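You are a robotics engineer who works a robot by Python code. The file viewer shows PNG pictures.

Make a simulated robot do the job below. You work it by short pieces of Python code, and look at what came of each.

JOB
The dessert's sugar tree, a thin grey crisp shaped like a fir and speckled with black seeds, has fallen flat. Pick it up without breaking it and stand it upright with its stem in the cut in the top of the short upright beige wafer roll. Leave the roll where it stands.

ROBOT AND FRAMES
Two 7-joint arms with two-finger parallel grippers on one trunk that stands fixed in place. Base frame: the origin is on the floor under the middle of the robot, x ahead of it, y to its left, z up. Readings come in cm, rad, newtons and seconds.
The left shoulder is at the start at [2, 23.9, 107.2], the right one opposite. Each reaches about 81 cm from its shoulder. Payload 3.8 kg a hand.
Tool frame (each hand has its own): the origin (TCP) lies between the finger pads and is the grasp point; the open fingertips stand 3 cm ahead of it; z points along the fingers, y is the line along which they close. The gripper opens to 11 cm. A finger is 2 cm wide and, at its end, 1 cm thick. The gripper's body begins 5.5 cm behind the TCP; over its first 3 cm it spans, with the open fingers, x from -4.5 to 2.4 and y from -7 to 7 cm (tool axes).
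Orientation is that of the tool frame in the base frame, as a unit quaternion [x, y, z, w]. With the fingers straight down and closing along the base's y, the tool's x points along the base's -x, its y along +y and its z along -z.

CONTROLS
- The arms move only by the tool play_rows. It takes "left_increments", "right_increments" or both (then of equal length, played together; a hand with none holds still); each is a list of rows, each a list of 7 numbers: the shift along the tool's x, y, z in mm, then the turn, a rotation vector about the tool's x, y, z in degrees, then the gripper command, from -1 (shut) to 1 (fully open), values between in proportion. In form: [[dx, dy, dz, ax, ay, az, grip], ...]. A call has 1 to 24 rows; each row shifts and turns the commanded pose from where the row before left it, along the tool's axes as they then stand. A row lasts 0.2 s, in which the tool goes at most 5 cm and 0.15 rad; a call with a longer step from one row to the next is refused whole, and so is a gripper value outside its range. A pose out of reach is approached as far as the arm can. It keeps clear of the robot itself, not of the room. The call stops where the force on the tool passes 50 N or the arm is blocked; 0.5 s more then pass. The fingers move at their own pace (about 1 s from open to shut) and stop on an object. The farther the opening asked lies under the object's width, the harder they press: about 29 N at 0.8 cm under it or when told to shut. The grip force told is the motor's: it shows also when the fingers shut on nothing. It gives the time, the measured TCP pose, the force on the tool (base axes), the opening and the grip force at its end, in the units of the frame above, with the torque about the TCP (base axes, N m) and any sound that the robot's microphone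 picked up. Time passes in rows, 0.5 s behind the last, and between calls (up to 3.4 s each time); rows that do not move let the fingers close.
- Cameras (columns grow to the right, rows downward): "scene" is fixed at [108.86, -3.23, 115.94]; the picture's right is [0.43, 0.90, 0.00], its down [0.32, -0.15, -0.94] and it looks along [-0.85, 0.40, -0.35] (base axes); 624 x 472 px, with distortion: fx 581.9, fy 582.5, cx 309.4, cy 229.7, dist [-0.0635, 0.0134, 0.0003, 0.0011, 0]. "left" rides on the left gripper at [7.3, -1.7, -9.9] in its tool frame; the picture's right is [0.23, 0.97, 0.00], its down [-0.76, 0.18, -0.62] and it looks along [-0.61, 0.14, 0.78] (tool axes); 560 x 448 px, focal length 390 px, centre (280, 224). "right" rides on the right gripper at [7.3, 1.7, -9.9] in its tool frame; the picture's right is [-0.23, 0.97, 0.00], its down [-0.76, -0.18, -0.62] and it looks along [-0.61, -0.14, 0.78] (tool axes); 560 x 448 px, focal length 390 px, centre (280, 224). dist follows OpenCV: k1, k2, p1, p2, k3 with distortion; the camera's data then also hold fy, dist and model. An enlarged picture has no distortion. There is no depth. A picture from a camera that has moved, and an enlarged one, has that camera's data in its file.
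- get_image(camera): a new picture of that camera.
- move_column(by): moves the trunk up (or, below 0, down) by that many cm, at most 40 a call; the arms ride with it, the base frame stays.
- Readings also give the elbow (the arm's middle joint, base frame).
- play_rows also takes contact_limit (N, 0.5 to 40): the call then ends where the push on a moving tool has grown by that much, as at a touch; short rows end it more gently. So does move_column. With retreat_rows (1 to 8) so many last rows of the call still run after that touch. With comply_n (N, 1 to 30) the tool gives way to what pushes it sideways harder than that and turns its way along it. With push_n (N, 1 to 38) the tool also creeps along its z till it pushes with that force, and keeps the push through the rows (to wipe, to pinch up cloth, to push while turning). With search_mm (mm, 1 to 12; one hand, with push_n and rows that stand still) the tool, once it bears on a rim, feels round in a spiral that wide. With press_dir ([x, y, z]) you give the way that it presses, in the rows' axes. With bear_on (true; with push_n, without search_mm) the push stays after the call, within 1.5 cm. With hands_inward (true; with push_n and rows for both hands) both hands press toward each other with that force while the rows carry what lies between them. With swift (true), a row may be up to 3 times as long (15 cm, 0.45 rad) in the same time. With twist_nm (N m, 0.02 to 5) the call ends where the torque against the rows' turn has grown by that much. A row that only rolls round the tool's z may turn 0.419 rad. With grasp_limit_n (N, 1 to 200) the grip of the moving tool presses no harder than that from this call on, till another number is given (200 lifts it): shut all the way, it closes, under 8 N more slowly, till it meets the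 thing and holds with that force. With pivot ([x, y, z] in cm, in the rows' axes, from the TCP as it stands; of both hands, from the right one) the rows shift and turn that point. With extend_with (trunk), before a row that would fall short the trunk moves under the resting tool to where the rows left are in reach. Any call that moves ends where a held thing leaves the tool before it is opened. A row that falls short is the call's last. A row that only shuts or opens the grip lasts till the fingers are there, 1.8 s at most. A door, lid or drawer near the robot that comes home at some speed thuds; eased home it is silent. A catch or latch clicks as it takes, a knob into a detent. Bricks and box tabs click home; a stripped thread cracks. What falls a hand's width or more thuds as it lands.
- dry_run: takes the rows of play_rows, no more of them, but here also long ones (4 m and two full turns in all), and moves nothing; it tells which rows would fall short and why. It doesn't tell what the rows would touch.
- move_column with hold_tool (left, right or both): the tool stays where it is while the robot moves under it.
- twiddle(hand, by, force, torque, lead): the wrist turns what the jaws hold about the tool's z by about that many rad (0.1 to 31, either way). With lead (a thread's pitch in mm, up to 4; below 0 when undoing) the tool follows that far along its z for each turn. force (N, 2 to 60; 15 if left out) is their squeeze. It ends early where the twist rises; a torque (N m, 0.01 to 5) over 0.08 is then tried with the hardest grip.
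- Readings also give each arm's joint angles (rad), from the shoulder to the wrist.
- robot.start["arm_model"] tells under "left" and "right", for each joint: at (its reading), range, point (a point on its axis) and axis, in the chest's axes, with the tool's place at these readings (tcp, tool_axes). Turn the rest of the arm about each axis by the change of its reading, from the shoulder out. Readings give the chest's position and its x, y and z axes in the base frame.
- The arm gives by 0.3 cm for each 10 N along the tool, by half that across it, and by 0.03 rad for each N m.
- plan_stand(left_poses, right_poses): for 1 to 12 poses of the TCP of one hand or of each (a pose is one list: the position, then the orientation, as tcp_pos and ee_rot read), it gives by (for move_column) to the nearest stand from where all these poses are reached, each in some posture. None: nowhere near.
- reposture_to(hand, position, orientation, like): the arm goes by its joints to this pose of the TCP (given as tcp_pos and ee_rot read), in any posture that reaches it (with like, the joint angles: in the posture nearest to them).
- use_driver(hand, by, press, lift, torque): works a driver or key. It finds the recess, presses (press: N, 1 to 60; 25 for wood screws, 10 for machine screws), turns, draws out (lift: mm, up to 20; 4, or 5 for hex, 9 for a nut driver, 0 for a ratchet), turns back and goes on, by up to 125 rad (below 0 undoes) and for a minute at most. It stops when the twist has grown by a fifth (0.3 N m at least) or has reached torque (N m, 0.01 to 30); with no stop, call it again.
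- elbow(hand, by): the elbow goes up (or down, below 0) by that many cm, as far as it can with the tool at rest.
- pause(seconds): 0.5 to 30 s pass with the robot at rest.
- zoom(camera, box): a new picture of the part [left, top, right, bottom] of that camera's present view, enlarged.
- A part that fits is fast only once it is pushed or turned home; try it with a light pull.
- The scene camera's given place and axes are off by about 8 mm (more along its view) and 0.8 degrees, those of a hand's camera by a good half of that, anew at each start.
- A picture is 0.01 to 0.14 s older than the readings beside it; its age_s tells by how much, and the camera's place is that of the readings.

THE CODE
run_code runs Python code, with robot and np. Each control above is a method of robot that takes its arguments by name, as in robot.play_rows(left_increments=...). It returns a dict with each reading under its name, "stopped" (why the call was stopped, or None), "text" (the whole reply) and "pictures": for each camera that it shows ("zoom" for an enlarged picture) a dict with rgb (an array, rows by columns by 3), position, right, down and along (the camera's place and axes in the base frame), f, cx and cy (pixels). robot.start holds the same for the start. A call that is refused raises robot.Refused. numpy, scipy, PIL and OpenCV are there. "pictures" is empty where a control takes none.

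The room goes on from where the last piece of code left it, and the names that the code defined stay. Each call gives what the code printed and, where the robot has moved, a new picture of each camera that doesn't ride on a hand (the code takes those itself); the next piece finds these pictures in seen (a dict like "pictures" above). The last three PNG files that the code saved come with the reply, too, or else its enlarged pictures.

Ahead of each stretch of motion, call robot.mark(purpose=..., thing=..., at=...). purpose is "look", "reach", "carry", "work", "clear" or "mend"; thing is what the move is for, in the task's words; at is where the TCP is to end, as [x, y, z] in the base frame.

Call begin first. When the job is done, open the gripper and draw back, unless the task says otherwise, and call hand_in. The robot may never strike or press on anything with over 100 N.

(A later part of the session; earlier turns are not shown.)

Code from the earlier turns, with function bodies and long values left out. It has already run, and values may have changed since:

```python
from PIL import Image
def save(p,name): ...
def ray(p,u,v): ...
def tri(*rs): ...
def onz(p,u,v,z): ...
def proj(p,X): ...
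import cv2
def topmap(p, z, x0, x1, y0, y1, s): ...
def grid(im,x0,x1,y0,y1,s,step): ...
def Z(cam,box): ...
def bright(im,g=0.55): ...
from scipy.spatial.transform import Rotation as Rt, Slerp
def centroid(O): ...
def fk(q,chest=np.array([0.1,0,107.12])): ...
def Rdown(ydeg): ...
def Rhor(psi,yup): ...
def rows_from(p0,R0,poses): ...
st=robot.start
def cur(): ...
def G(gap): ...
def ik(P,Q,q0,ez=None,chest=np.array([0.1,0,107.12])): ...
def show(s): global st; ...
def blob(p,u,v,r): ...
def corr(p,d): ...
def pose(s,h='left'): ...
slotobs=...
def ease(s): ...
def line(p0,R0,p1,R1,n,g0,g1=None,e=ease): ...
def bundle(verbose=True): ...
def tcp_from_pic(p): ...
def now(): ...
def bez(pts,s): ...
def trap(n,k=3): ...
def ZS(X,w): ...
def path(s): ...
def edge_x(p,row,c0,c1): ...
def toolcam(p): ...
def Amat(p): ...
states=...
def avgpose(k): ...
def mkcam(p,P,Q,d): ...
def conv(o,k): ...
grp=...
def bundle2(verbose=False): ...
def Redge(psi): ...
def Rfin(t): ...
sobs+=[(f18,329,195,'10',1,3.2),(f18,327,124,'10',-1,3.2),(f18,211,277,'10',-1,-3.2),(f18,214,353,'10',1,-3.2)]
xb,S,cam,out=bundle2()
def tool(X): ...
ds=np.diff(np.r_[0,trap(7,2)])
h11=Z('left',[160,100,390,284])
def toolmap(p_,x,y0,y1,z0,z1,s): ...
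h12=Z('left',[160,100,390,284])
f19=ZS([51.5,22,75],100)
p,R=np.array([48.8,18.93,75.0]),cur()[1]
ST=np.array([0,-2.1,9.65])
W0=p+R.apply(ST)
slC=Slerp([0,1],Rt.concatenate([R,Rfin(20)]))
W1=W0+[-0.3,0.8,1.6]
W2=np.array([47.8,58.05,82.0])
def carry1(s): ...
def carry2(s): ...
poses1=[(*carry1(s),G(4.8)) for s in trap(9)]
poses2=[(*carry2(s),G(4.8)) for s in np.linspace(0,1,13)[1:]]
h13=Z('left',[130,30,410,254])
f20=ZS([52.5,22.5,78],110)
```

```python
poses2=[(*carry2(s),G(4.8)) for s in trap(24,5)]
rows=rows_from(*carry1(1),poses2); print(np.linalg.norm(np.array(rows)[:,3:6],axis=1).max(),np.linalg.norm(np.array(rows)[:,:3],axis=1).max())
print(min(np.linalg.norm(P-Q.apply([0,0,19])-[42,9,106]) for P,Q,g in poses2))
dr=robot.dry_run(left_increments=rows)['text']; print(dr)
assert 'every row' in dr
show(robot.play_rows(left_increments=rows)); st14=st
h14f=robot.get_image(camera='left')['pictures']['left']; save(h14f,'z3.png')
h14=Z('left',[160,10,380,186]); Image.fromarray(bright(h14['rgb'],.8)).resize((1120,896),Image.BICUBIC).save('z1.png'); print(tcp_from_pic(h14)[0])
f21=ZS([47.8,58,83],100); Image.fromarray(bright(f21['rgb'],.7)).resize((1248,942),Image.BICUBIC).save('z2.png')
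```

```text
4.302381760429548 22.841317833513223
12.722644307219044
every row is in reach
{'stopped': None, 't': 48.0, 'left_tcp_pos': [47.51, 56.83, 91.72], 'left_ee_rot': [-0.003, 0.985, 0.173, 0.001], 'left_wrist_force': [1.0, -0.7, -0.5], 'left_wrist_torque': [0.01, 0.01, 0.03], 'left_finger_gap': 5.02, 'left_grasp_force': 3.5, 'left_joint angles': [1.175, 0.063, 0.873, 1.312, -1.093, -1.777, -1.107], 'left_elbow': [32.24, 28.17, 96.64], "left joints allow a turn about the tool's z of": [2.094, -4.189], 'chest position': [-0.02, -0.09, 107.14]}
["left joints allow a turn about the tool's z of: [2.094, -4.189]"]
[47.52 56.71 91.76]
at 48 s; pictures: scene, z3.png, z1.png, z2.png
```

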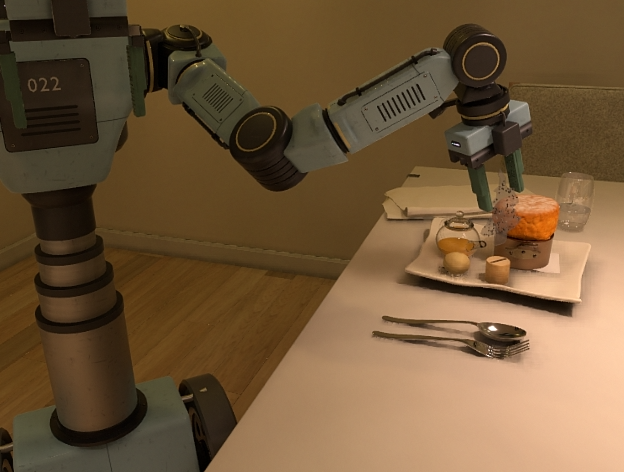

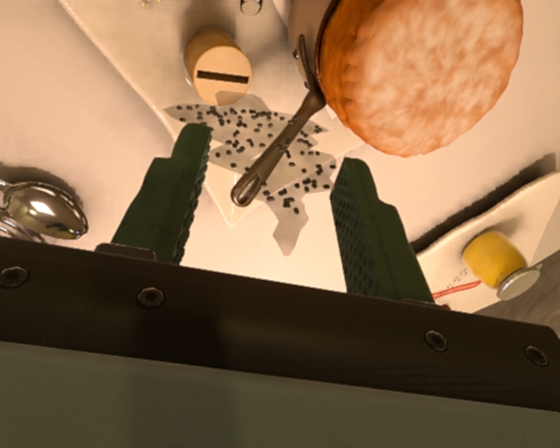

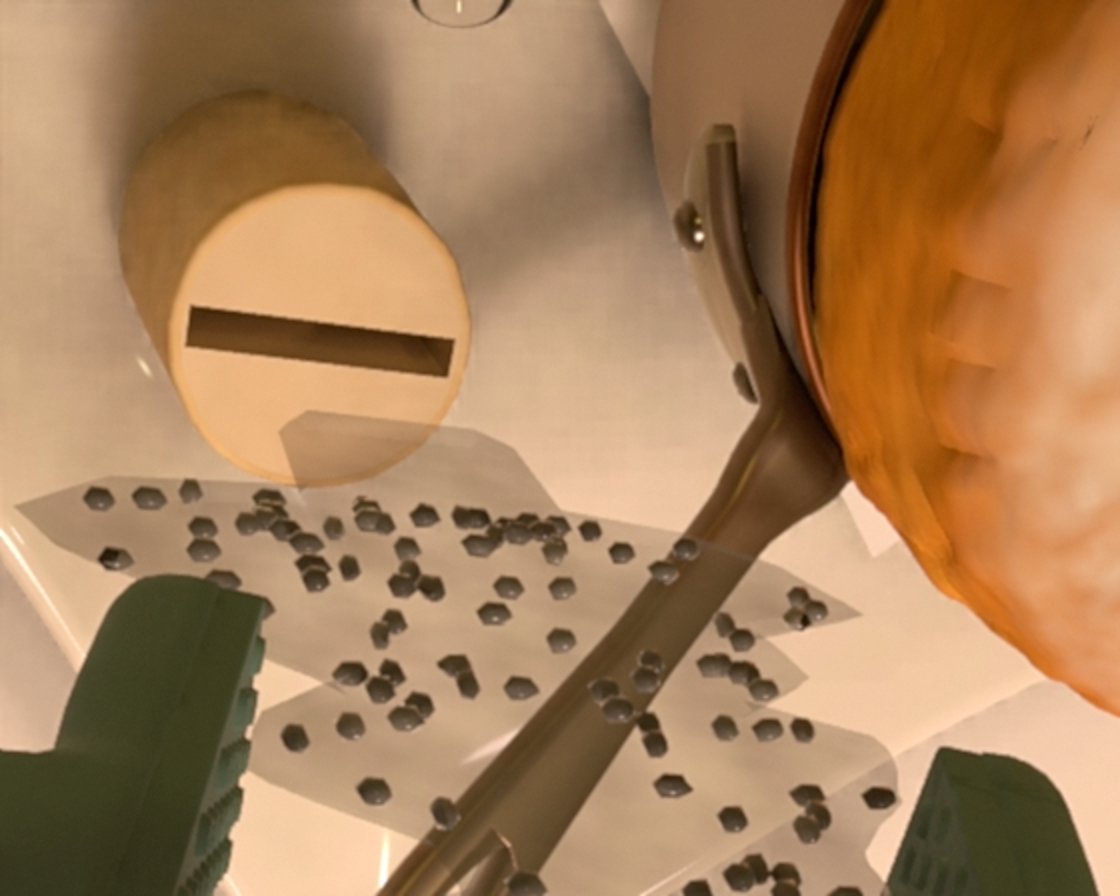

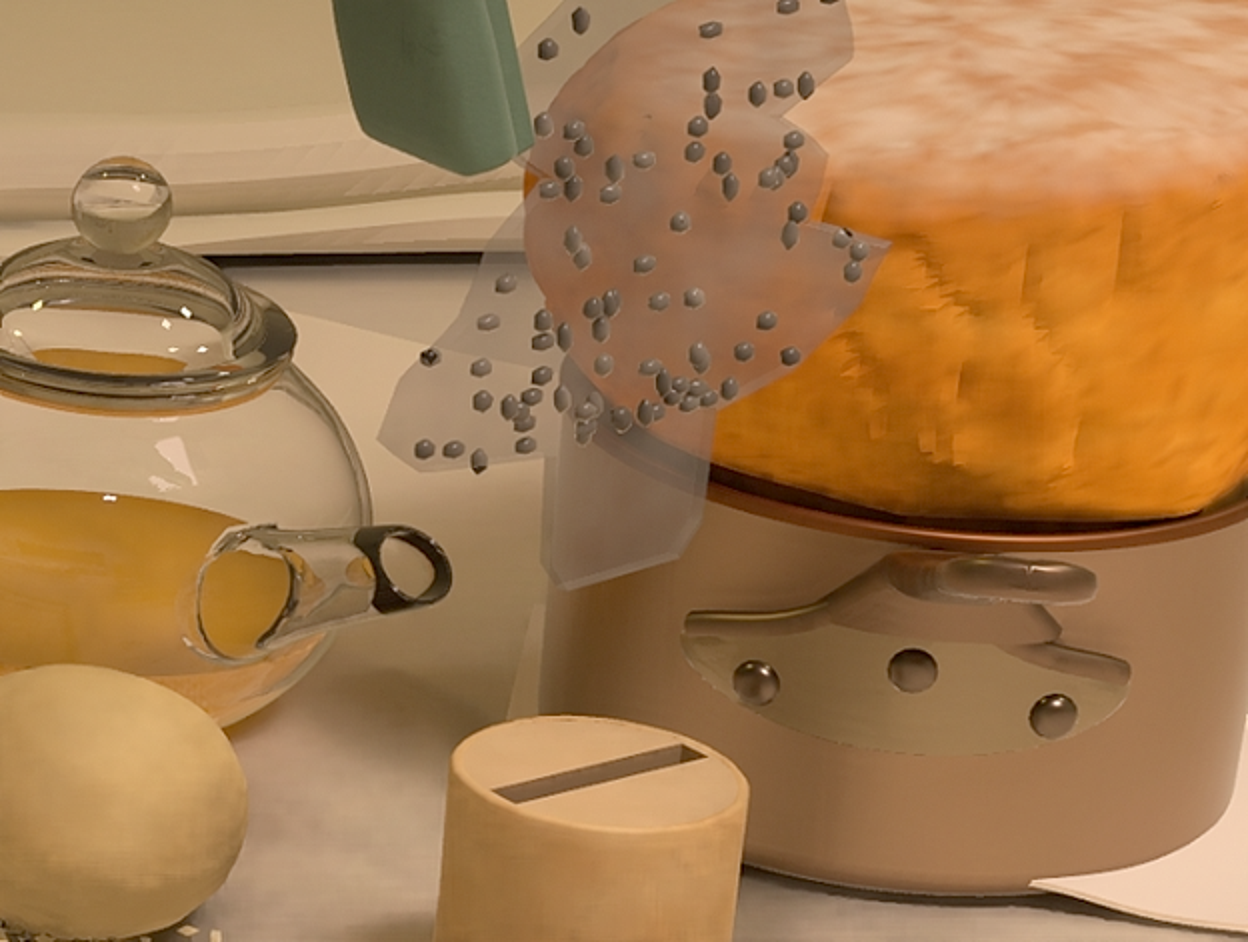

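```python
states['14']=(pose(st14),h14)
H=lambda t:(t[0]/2-.25,t[1]/2-.25)
sl14=[((190,305),(491,790)),((186,346),(517,804)),((455,340),(683,743)),((448,378),(708,757))]
grp['slot']=[conv(o,'0')+[('14',h14,*H(a_)),('scene',f21,*H(b_))] for o,(a_,b_) in zip(slotobs,sl14)]
sd14=[((98,498),(424,449)),((148,497),(454,449)),((190,491),(479,461)),((115,559),(429,356)),((686,548),(790,355)),((621,552),(743,352)),((664,572),(766,320)),((561,639),(680,221)),((493,613),(644,263)),((672,786),(710,29)),((349,726),(547,48)),((589,530),(729,387)),((562,588),(694,297)),((508,587),(659,300))]
for i in (0,4,7,9,10): grp['p%d'%i]=[[('14',h14,*H(sd14[i][0])),('scene',f21,*H(sd14[i][1]))]]
sobs+=[(f21,*H((535,148)),'14',-1,-2.56)]
xb,S,cam,out=bundle2(); print(out['slot'],S['14'][0])
T2=lambda a_,b_:tri(ray(cam('14',h14),*H(a_)),ray(cam('scene',f21),*H(b_)))
SL=np.array([T2(*x)[0] for x in sl14]); print(SL,[T2(*x)[1][0] for x in sl14],SL.mean(0))
SD=np.array([T2(*x)[0] for x in sd14]); print(SD,[T2(*x)[1][0] for x in sd14])
co=np.linalg.lstsq(np.c_[np.ones(len(SD)),SD[:,1]-58,SD[:,2]-82],SD[:,0],rcond=None)[0]; print('seed plane x0,dx/dy,dx/dz',co.round(4).tolist())
print('stem -x face',T2((308,410),(555,585)),T2((477,429),(669,552)))
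print('handle end',tri(ray(cam('14',h14f),241,200),ray(cam('scene',f21),*H((1020,575)))),'root',T2((790,450),(960,575)))
for uv in ((322,75),(335,115),(365,143)): print('souffle rim',onz(cam('14',h14f),*uv,83),onz(cam('14',h14f),*uv,85.5))
Image.fromarray(toolmap(h14f,0,-7,5,-3,12,60)).save('z3.png')
```

```text
rms 1.0525230725021597 max 17.004070668611668 [0.98 3.01] scene [ 0.76 -0.17  1.54] [-0.43  0.01  0.76] left [ 0.08  0.27 -0.59] [ 0.32  0.57 -0.29]
[[47.59 56.57 79.18]
 [48.03 56.58 79.18]
 [47.59 59.64 79.18]
 [48.02 59.64 79.18]] [47.51 56.74 91.73]
[[47.58 56.57 79.18]
 [48.03 56.58 79.17]
 [47.58 59.63 79.19]
 [48.03 59.63 79.18]] [0.0, 0.0, 0.0, 0.01] [47.81 58.11 79.18]
[[47.69 54.84 84.03]
 [47.69 55.3  83.95]
 [47.69 55.72 83.72]
 [47.68 54.79 85.23]
 [47.61 60.6  84.19]
 [47.63 59.81 84.37]
 [47.63 60.13 84.74]
 [47.63 58.53 86.28]
 [47.64 58.02 85.83]
 [47.62 58.66 88.68]
 [47.39 56.11 88.65]
 [47.63 59.63 83.94]
 [47.64 58.89 85.24]
 [47.64 58.33 85.3 ]] [0.01, 0.01, 0.01, 0.02, 0.0, 0.01, 0.01, 0.0, 0.0, 0.0, 0.22, 0.01, 0.0, 0.0]
seed plane x0,dx/dy,dx/dz [47.7314, -0.0048, -0.0311]
stem -x face (array([47.57, 57.27, 81.77]), [0.02, 0.02]) (array([47.55, 59.07, 81.85]), [0.01, 0.01])
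handle end (array([53.17, 58.9 , 83.7 ]), [0.07, 0.07]) root (array([47.89, 63.52, 80.76]), [0.11, 0.11])
souffle rim [45.72 62.11 83.  ] [44.93 60.65 85.5 ]
souffle rim [47.8 63.7 83. ] [46.73 62.02 85.5 ]
souffle rim [49.42 66.51 83.  ] [48.12 64.44 85.5 ]
at 48 s; pictures: z3.png
```

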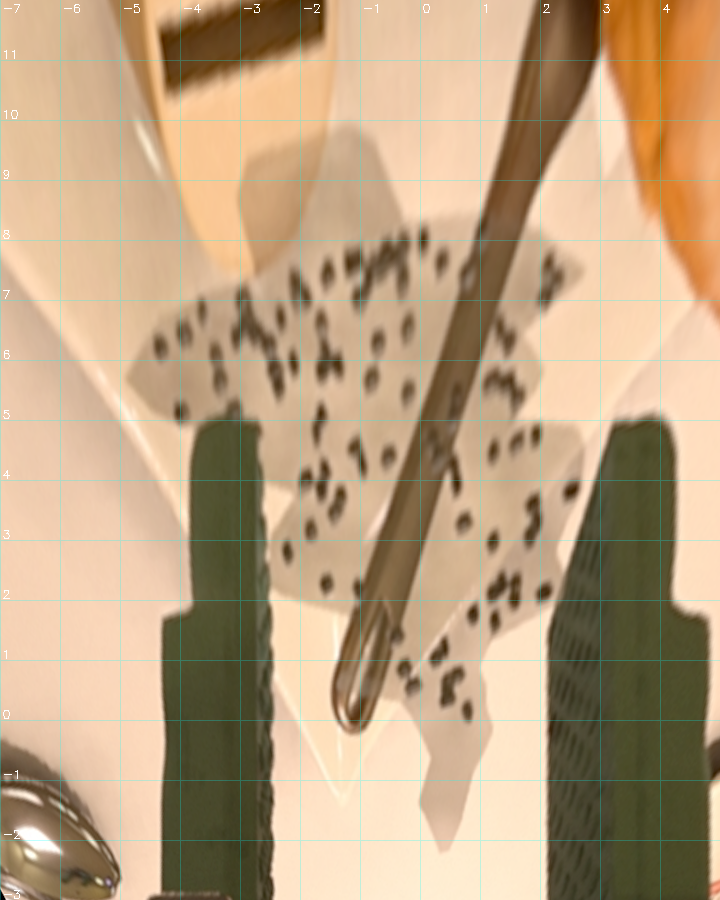

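```python
del grp['p10']; xb,S,cam,out=bundle2()
SD=np.array([T2(*x)[0] for i,x in enumerate(sd14) if i!=10]); SL=np.array([T2(*x)[0] for x in sl14])
co=np.linalg.lstsq(np.c_[np.ones(len(SD)),SD[:,1]-58,SD[:,2]-82],SD[:,0],rcond=None)[0]; print(co.round(4).tolist(),SL.mean(0))
def sidemap(c,x,slope,y0,y1,z0,z1,s):
    Rz=Rt.from_euler('z',slope).as_matrix(); A=np.array([[0,1,0],[0,0,1],[1,0,0]]); q=dict(c); o=np.array([x,58,0])
    q['position']=A@(Rz@(c['position']-o)+o)
    for k in ('right','down','along'): q[k]=A@Rz@c[k]
    return grid(bright(topmap(q,x,y0,y1,z0,z1,s),.7),y0,y1,z0,z1,s,1)
B=(53,64,78,89,64)
Image.fromarray(np.hstack([sidemap(cam('scene',f21),co[0]-.1,co[1],*B),sidemap(cam('14',h14),co[0]-.1,co[1],*B)])).save('z1.png')
# tree outline (axial a, lateral b) put at the final pose
OT=np.array([(0,.95),(.4,1.3),(1.9,1.35),(2.2,3.3),(2.81,3.91),(3.48,3.63),(4.92,2.38),(6.95,2.56),(8.91,1.96),(12.2,1.0),(8.52,-2.25),(7,-3),(6.09,-3.34),(4.85,-2.94),(3.9,-2.95),(3.38,-4.15),(2.7,-3.7),(2.05,-2.8),(1.85,-1.4),(.4,-1.3),(0,-.95)])
im=cv2.resize(bright(h14['rgb'],.8),(1120,896)); im2=cv2.resize(bright(f21['rgb'],.7),(1248,942))
for dz,colr in ((0,(0,255,0)),(1.5,(0,255,255))):
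    W=np.c_[np.full(len(OT),47.81),58.11-OT[:,1],77.3+dz+OT[:,0]]
    cv2.polylines(im,[np.int32([2*proj(cam('14',h14),w) for w in W])],True,colr,1); cv2.polylines(im2,[np.int32([2*proj(cam('scene',f21),w) for w in W])],True,colr,1)
Image.fromarray(im).save('z2.png'); Image.fromarray(im2).save('z3.png')
print('rivets',T2((692,225),(756,682)),T2((748,383),(912,670)),'bracket end',T2((715,128),(686,620)),'neck',T2((760,405),(885,570)))
for uv in ((760,405),(720,470),(690,520),(640,590)): print([onz(cam('14',h14),*H(uv),z) for z in (80.5,81.5)])
```

```text
rms 0.45441845753121773 max 2.322338787886506 [0.98 3.01] scene [ 0.77 -0.17  1.52] [-0.43 -0.    0.77] left [ 0.06  0.27 -0.59] [ 0.3   0.62 -0.26]
[47.662, -0.0124, -0.0047] [47.8  58.12 79.18]
rivets (array([46.02, 62.36, 78.86]), [0.01, 0.01]) (array([47.57, 63.37, 79.42]), [0.01, 0.01]) bracket end (array([44.87, 62.16, 79.31]), [0.05, 0.05]) neck (array([47.35, 62.89, 80.78]), [0.04, 0.04])
[array([47.42, 63.01, 80.5 ]), array([47.06, 62.45, 81.5 ])]
[array([48.25, 62.74, 80.5 ]), array([47.85, 62.19, 81.5 ])]
[array([48.91, 62.53, 80.5 ]), array([48.48, 62.  , 81.5 ])]
[array([49.86, 62.13, 80.5 ]), array([49.38, 61.61, 81.5 ])]
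at 48 s; pictures: z1.png, z2.png, z3.png
```

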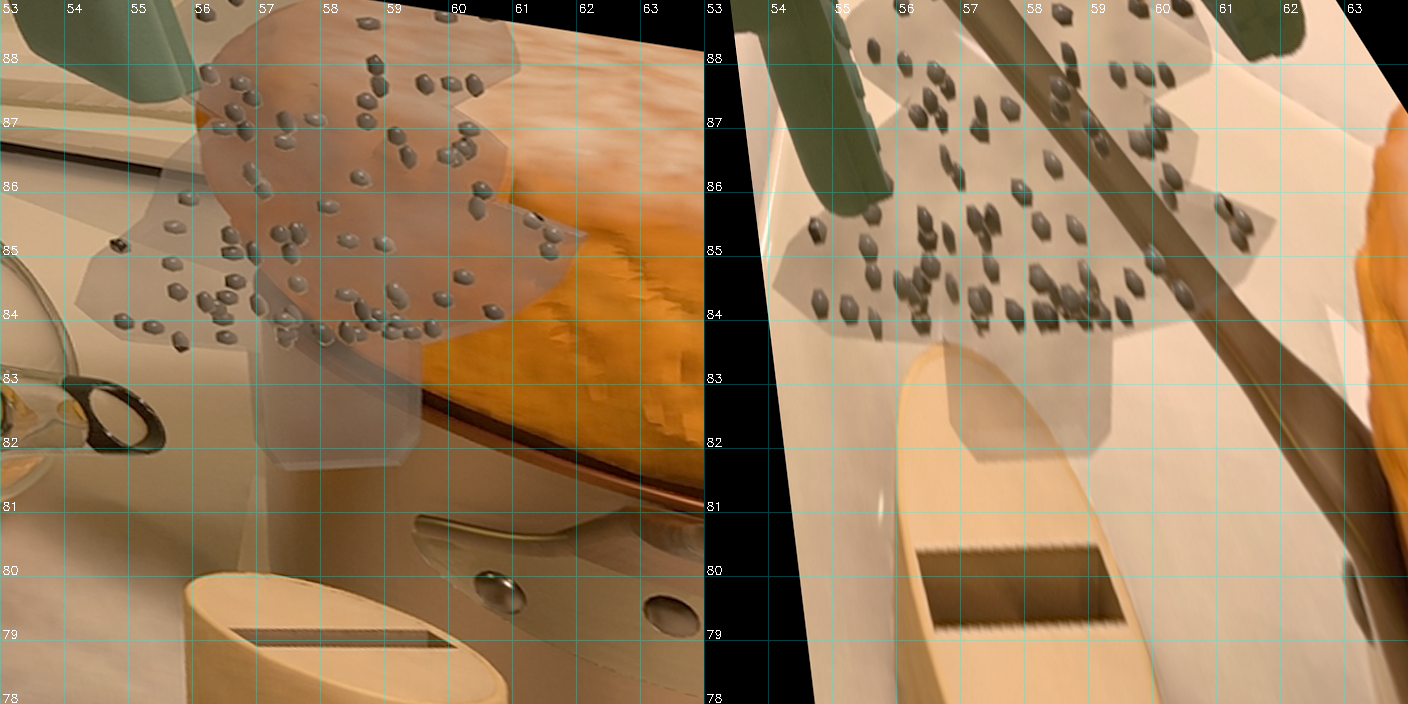

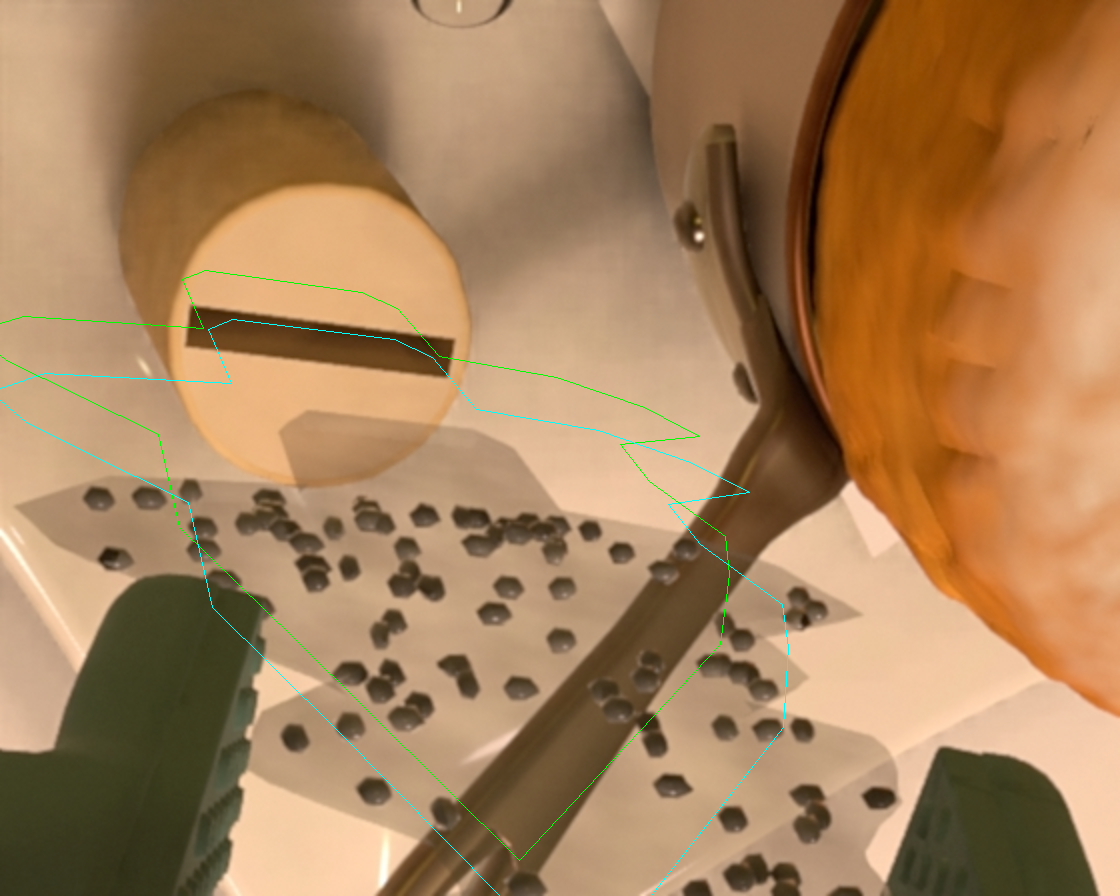

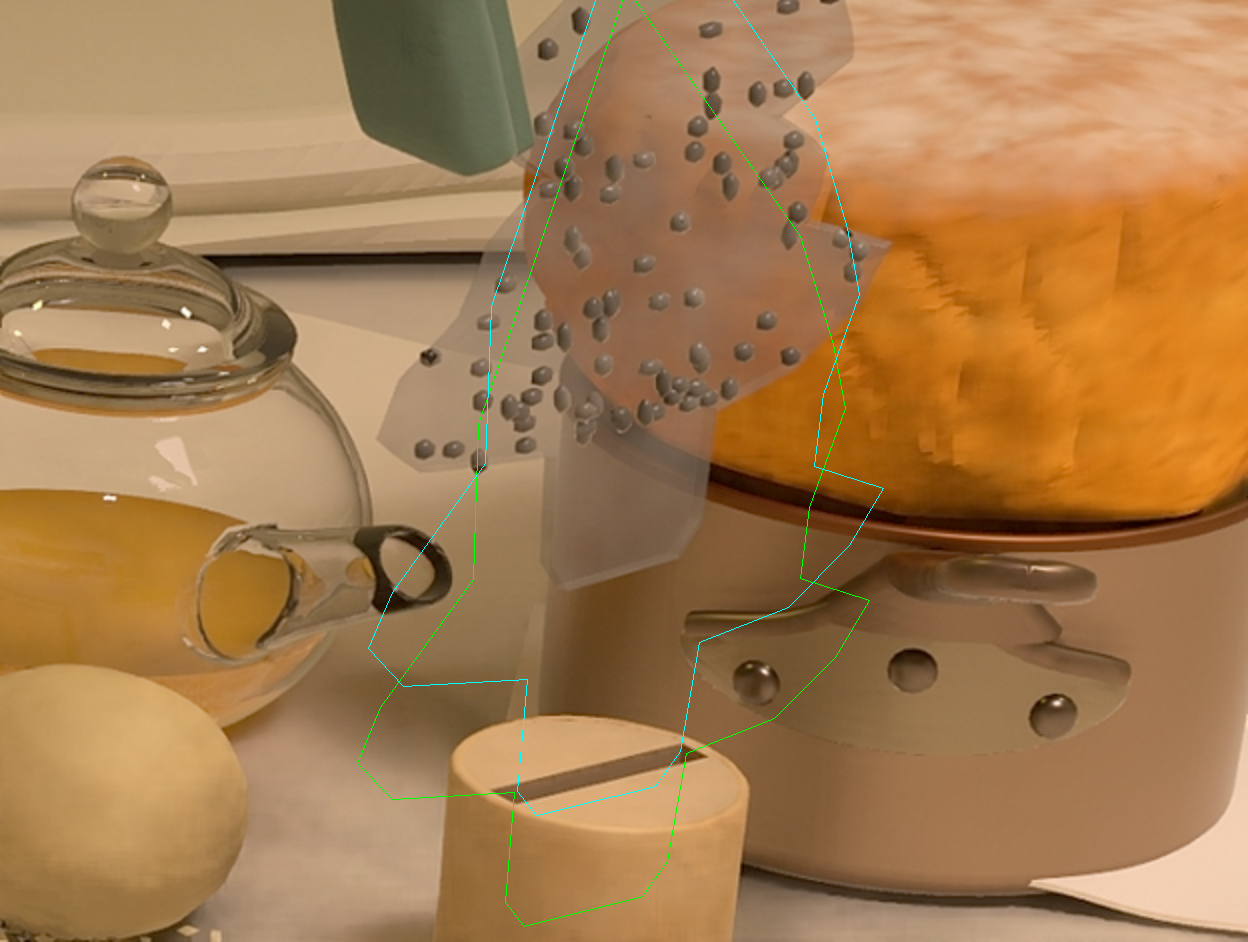

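```python
p,R=S['14']; Wn=np.array([47.58,58.16,81.78]); STt=R.inv().apply(Wn-p)
R2=Rt.from_euler('z',-0.7,degrees=True)*R; p2=np.array([47.80,58.10,79.5])-R2.apply(STt)
show(robot.play_rows(left_increments=rows_from(p,R,line(p,R,p2,R2,7,G(4.8)))))
def look(k):
    global hk,fk_
    hk=Z('left',[185,65,295,153]); fk_=ZS([47.8,58.1,80.7],64)
    states[k]=(pose(st),hk)
    Image.fromarray(bright(hk['rgb'],1.1)).resize((1120,896),Image.BICUBIC).save('z1.png'); print(tcp_from_pic(hk)[0])
    Image.fromarray(bright(fk_['rgb'],.7)).resize((1248,942),Image.BICUBIC).save('z2.png')
look('15')
```

```text
{'stopped': None, 't': 49.6, 'left_tcp_pos': [47.82, 56.52, 89.63], 'left_ee_rot': [0.005, 0.985, 0.174, 0.003], 'left_wrist_force': [-0.4, 0.2, -0.1], 'left_wrist_torque': [0.0, 0.0, -0.01], 'left_finger_gap': 5.02, 'left_grasp_force': 3.6, 'left_joint angles': [1.133, 0.052, 0.888, 1.318, -1.063, -1.742, -1.105], 'left_elbow': [31.83, 27.91, 95.33], "left joints allow a turn about the tool's z of": [2.094, -4.189], 'chest position': [-0.03, -0.11, 107.14]}
["left joints allow a turn about the tool's z of: [2.094, -4.189]"]
[47.76 56.59 89.39]
at 50 s; pictures: scene, z1.png, z2.png
```

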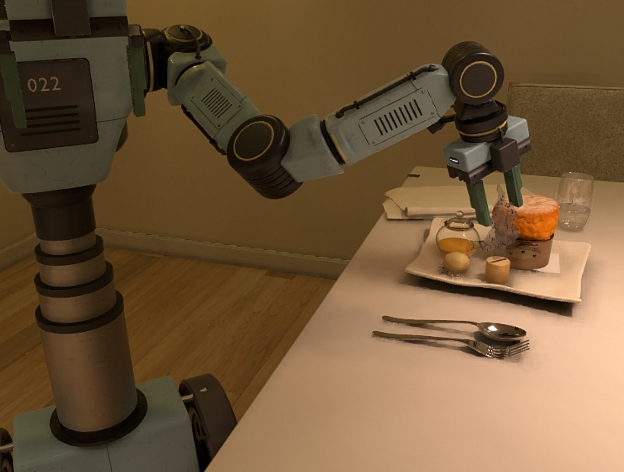

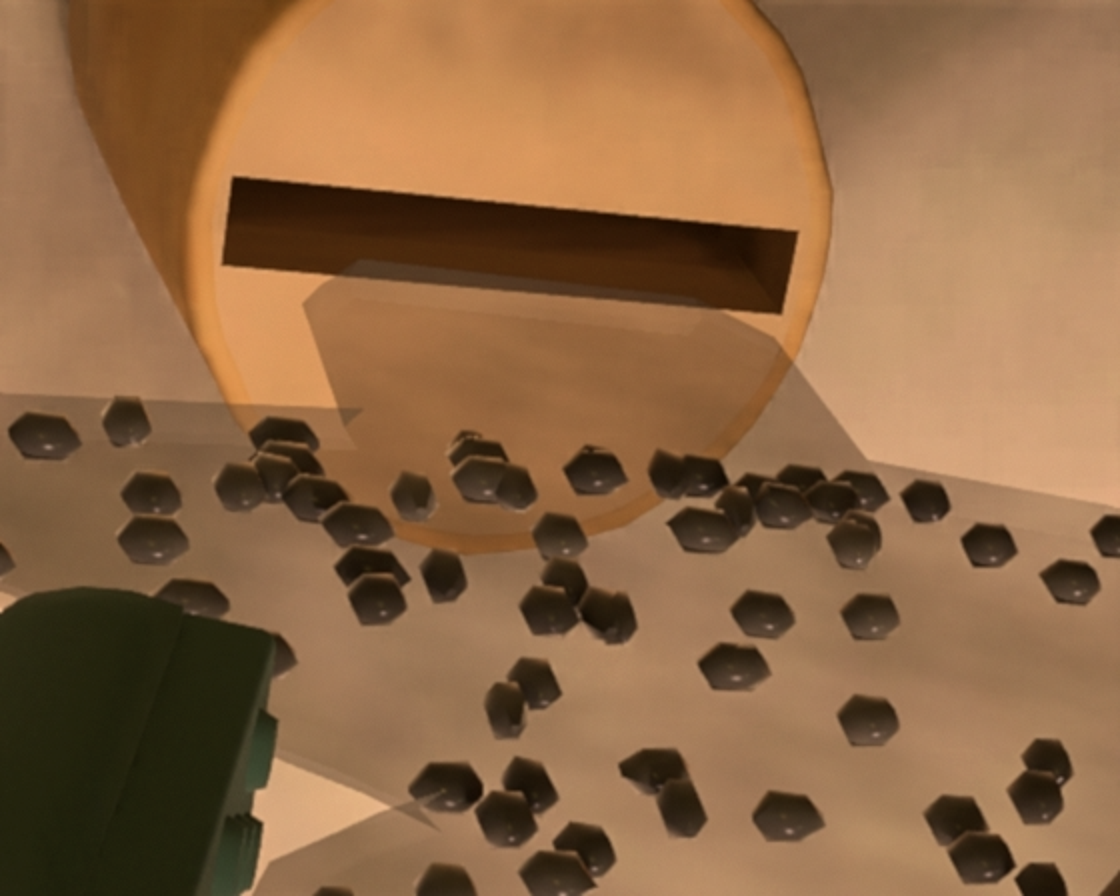

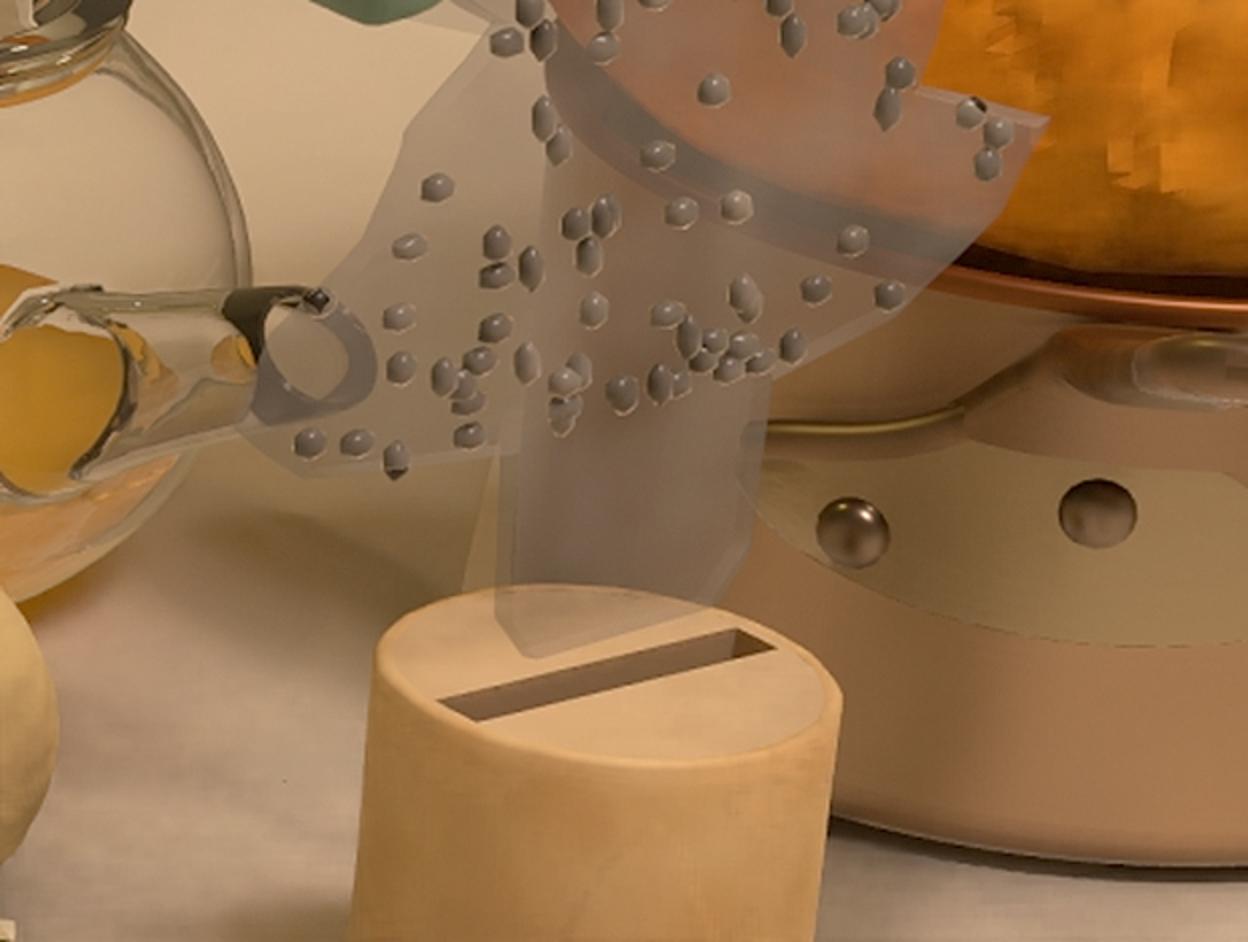

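```python
def rel(k,slotpx,pts_):
    ch=mkcam(hk,*avgpose(k),xb[6:12]); ch['cx']-=.5; ch['cy']-=.5; cs=cam('scene',fk_)
    for c,i in ((ch,0),(cs,1)):
        d=np.array([np.array(H(s[i]))-proj(c,X) for s,X in zip(slotpx,SL) if s[i]]); print('shift',d.mean(0),d.std(0)); c['cx']+=d.mean(0)[0]; c['cy']+=d.mean(0)[1]
    for nm,a_,b_ in pts_:
        X,e=tri(ray(ch,*H(a_)),ray(cs,*H(b_))); print(nm,X-SL.mean(0),e[0])
rel('15',[((232,177),(436,701)),((222,265),(476,722)),((799,231),(737,628)),((783,315),(777,649))],
 [('-x -y',(361,260),(521,652)),('+x -y',(357,299),(538,660)),('-x +y',(693,297),(693,602)),('+x +y',(687,335),(711,610)),('chamfer -x -y',(303,304),(495,617)),('chamfer -x +y',(778,339),(734,539)),
  ('seed',(44,436),(357,442)),('seed',(126,421),(397,460)),('seed',(926,500),(792,346)),('seed',(988,545),(815,289)),('seed',(1070,581),(852,241)),('seed',(868,719),(713,89)),('seed',(734,666),(658,155))])
```

```text
shift [-6.77  9.24] [0.61 1.12]
shift [-0.71  0.06] [0.31 0.23]
-x -y [-0.01 -0.93  0.38] 0.0
+x -y [ 0.19 -0.93  0.39] 0.0
-x +y [-0.01  0.82  0.46] 0.01
+x +y [0.19 0.83 0.47] 0.01
chamfer -x -y [ 0.08 -1.32  0.79] 0.0
chamfer -x +y [-0.01  1.16  0.93] 0.01
seed [ 0.06 -2.91  2.58] 0.0
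seed [ 0.07 -2.5   2.35] 0.01
seed [0.08 1.43 2.55] 0.01
seed [0.09 1.59 3.  ] 0.01
seed [0.09 1.91 3.35] 0.02
seed [0.07 0.29 4.9 ] 0.02
seed [ 0.07 -0.19  4.45] 0.01
at 50 s; pictures: none, as the robot has not moved
```

```python
p,R=avgpose('15')
offs=[(-.05,.03,-.05),(-.085,.06,-.14)]+[(-.085,.06,-.14-.13*i) for i in range(1,8)]
show(robot.play_rows(left_increments=rows_from(p,R,[(p+o,R,G(4.8)) for o in offs]),contact_limit=2.0))
look('16')
```

```text
{'stopped': None, 't': 51.7, 'left_tcp_pos': [47.7, 56.69, 88.51], 'left_ee_rot': [0.005, 0.985, 0.174, 0.003], 'left_wrist_force': [-0.7, -0.4, -0.9], 'left_wrist_torque': [-0.01, 0.02, 0.0], 'left_finger_gap': 5.02, 'left_grasp_force': 3.4, 'left_joint angles': [1.114, 0.049, 0.897, 1.321, -1.051, -1.726, -1.1], 'left_elbow': [31.49, 27.62, 94.88], "left joints allow a turn about the tool's z of": [2.094, -4.189], 'chest position': [-0.03, -0.11, 107.14]}
["left joints allow a turn about the tool's z of: [2.094, -4.189]"]
[47.64 56.68 88.39]
at 52 s; pictures: scene, z1.png, z2.png
```

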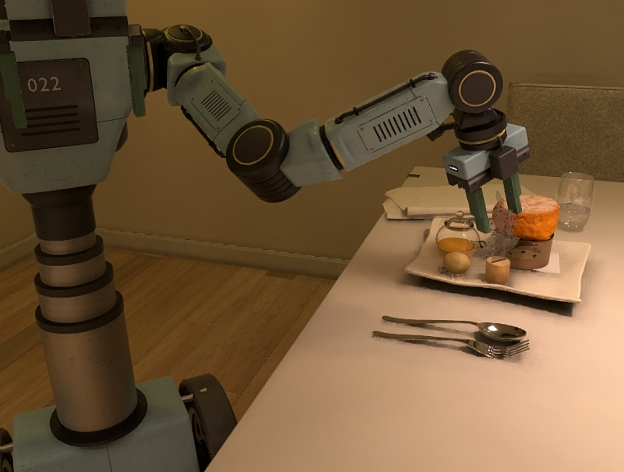

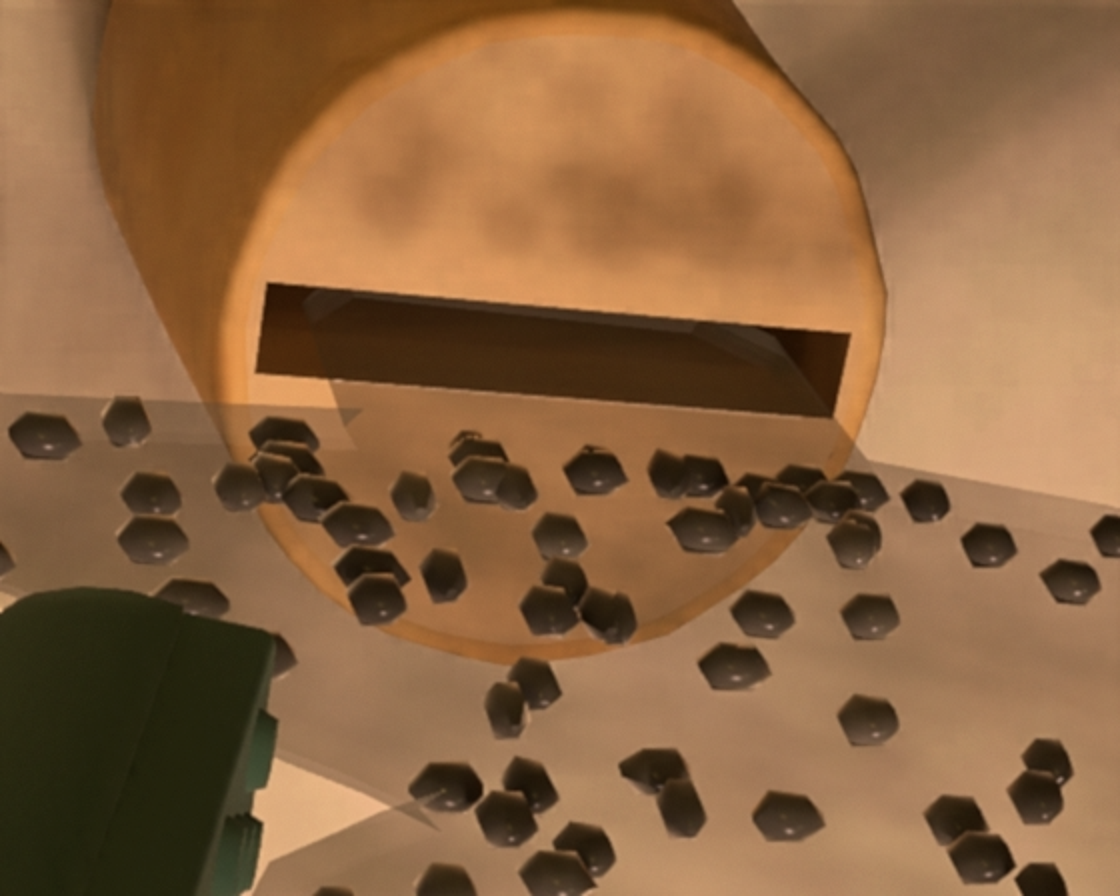

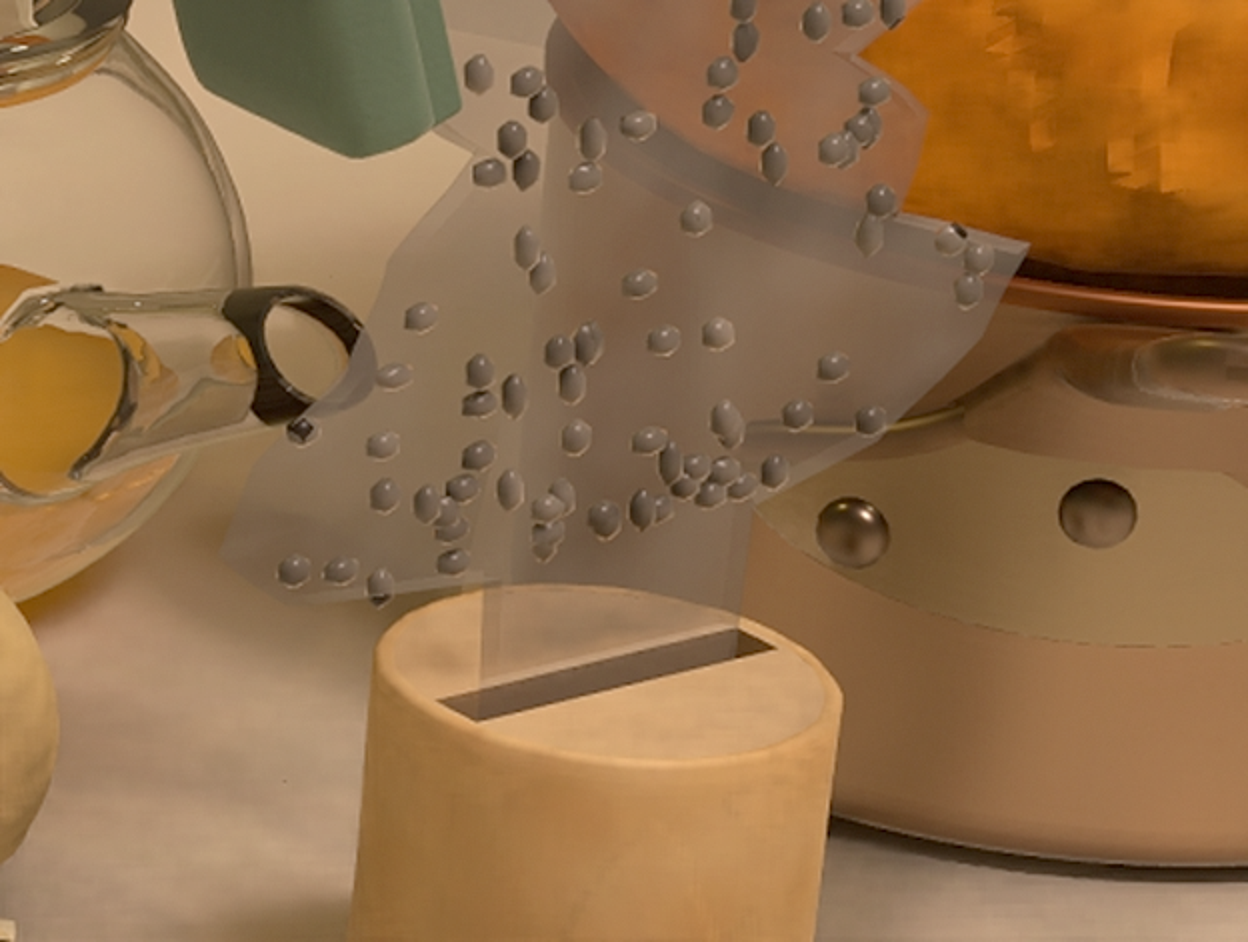

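```python
p,R=avgpose('16')
zs_=np.cumsum([.1,.13,.13,.13,.12,.1,.08,.07,.06,.05,.05,.05,.04,.04])
show(robot.play_rows(left_increments=rows_from(p,R,[(p+[0.02*z,0.02*z,-z],R,G(4.8)) for z in zs_]),contact_limit=1.8))
look('17')
h17=Z('left',[150,30,450,270]); Image.fromarray(h17['rgb']).resize((1120,896),Image.BICUBIC).save('z3.png')
```

```text
{'stopped': "stopped in row 14 (left hand): the force on the tool changed by as much as was asked; the commanded pose now lies on the row's line, as far along as the tool got", 't': 55.0, 'left_tcp_pos': [47.79, 56.84, 87.51], 'left_ee_rot': [0.005, 0.985, 0.174, 0.003], 'left_wrist_force': [0.9, 0.4, 0.6], 'left_wrist_torque': [0.0, -0.01, 0.0], 'left_finger_gap': 5.02, 'left_grasp_force': 4.0, 'left_joint angles': [1.096, 0.045, 0.906, 1.318, -1.04, -1.709, -1.091], 'left_elbow': [31.63, 27.71, 94.11], "left joints allow a turn about the tool's z of": [2.269, -4.189], 'chest position': [-0.03, -0.11, 107.14]}
["left joints allow a turn about the tool's z of: [2.269, -4.189]", "stopped in row 14 (left hand): the force on the tool changed by as much as was asked; the commanded pose now lies on the row's line, as far along as the tool got"]
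[47.6  56.63 87.4 ]
at 55 s; pictures: scene, z1.png, z2.png, z3.png
```

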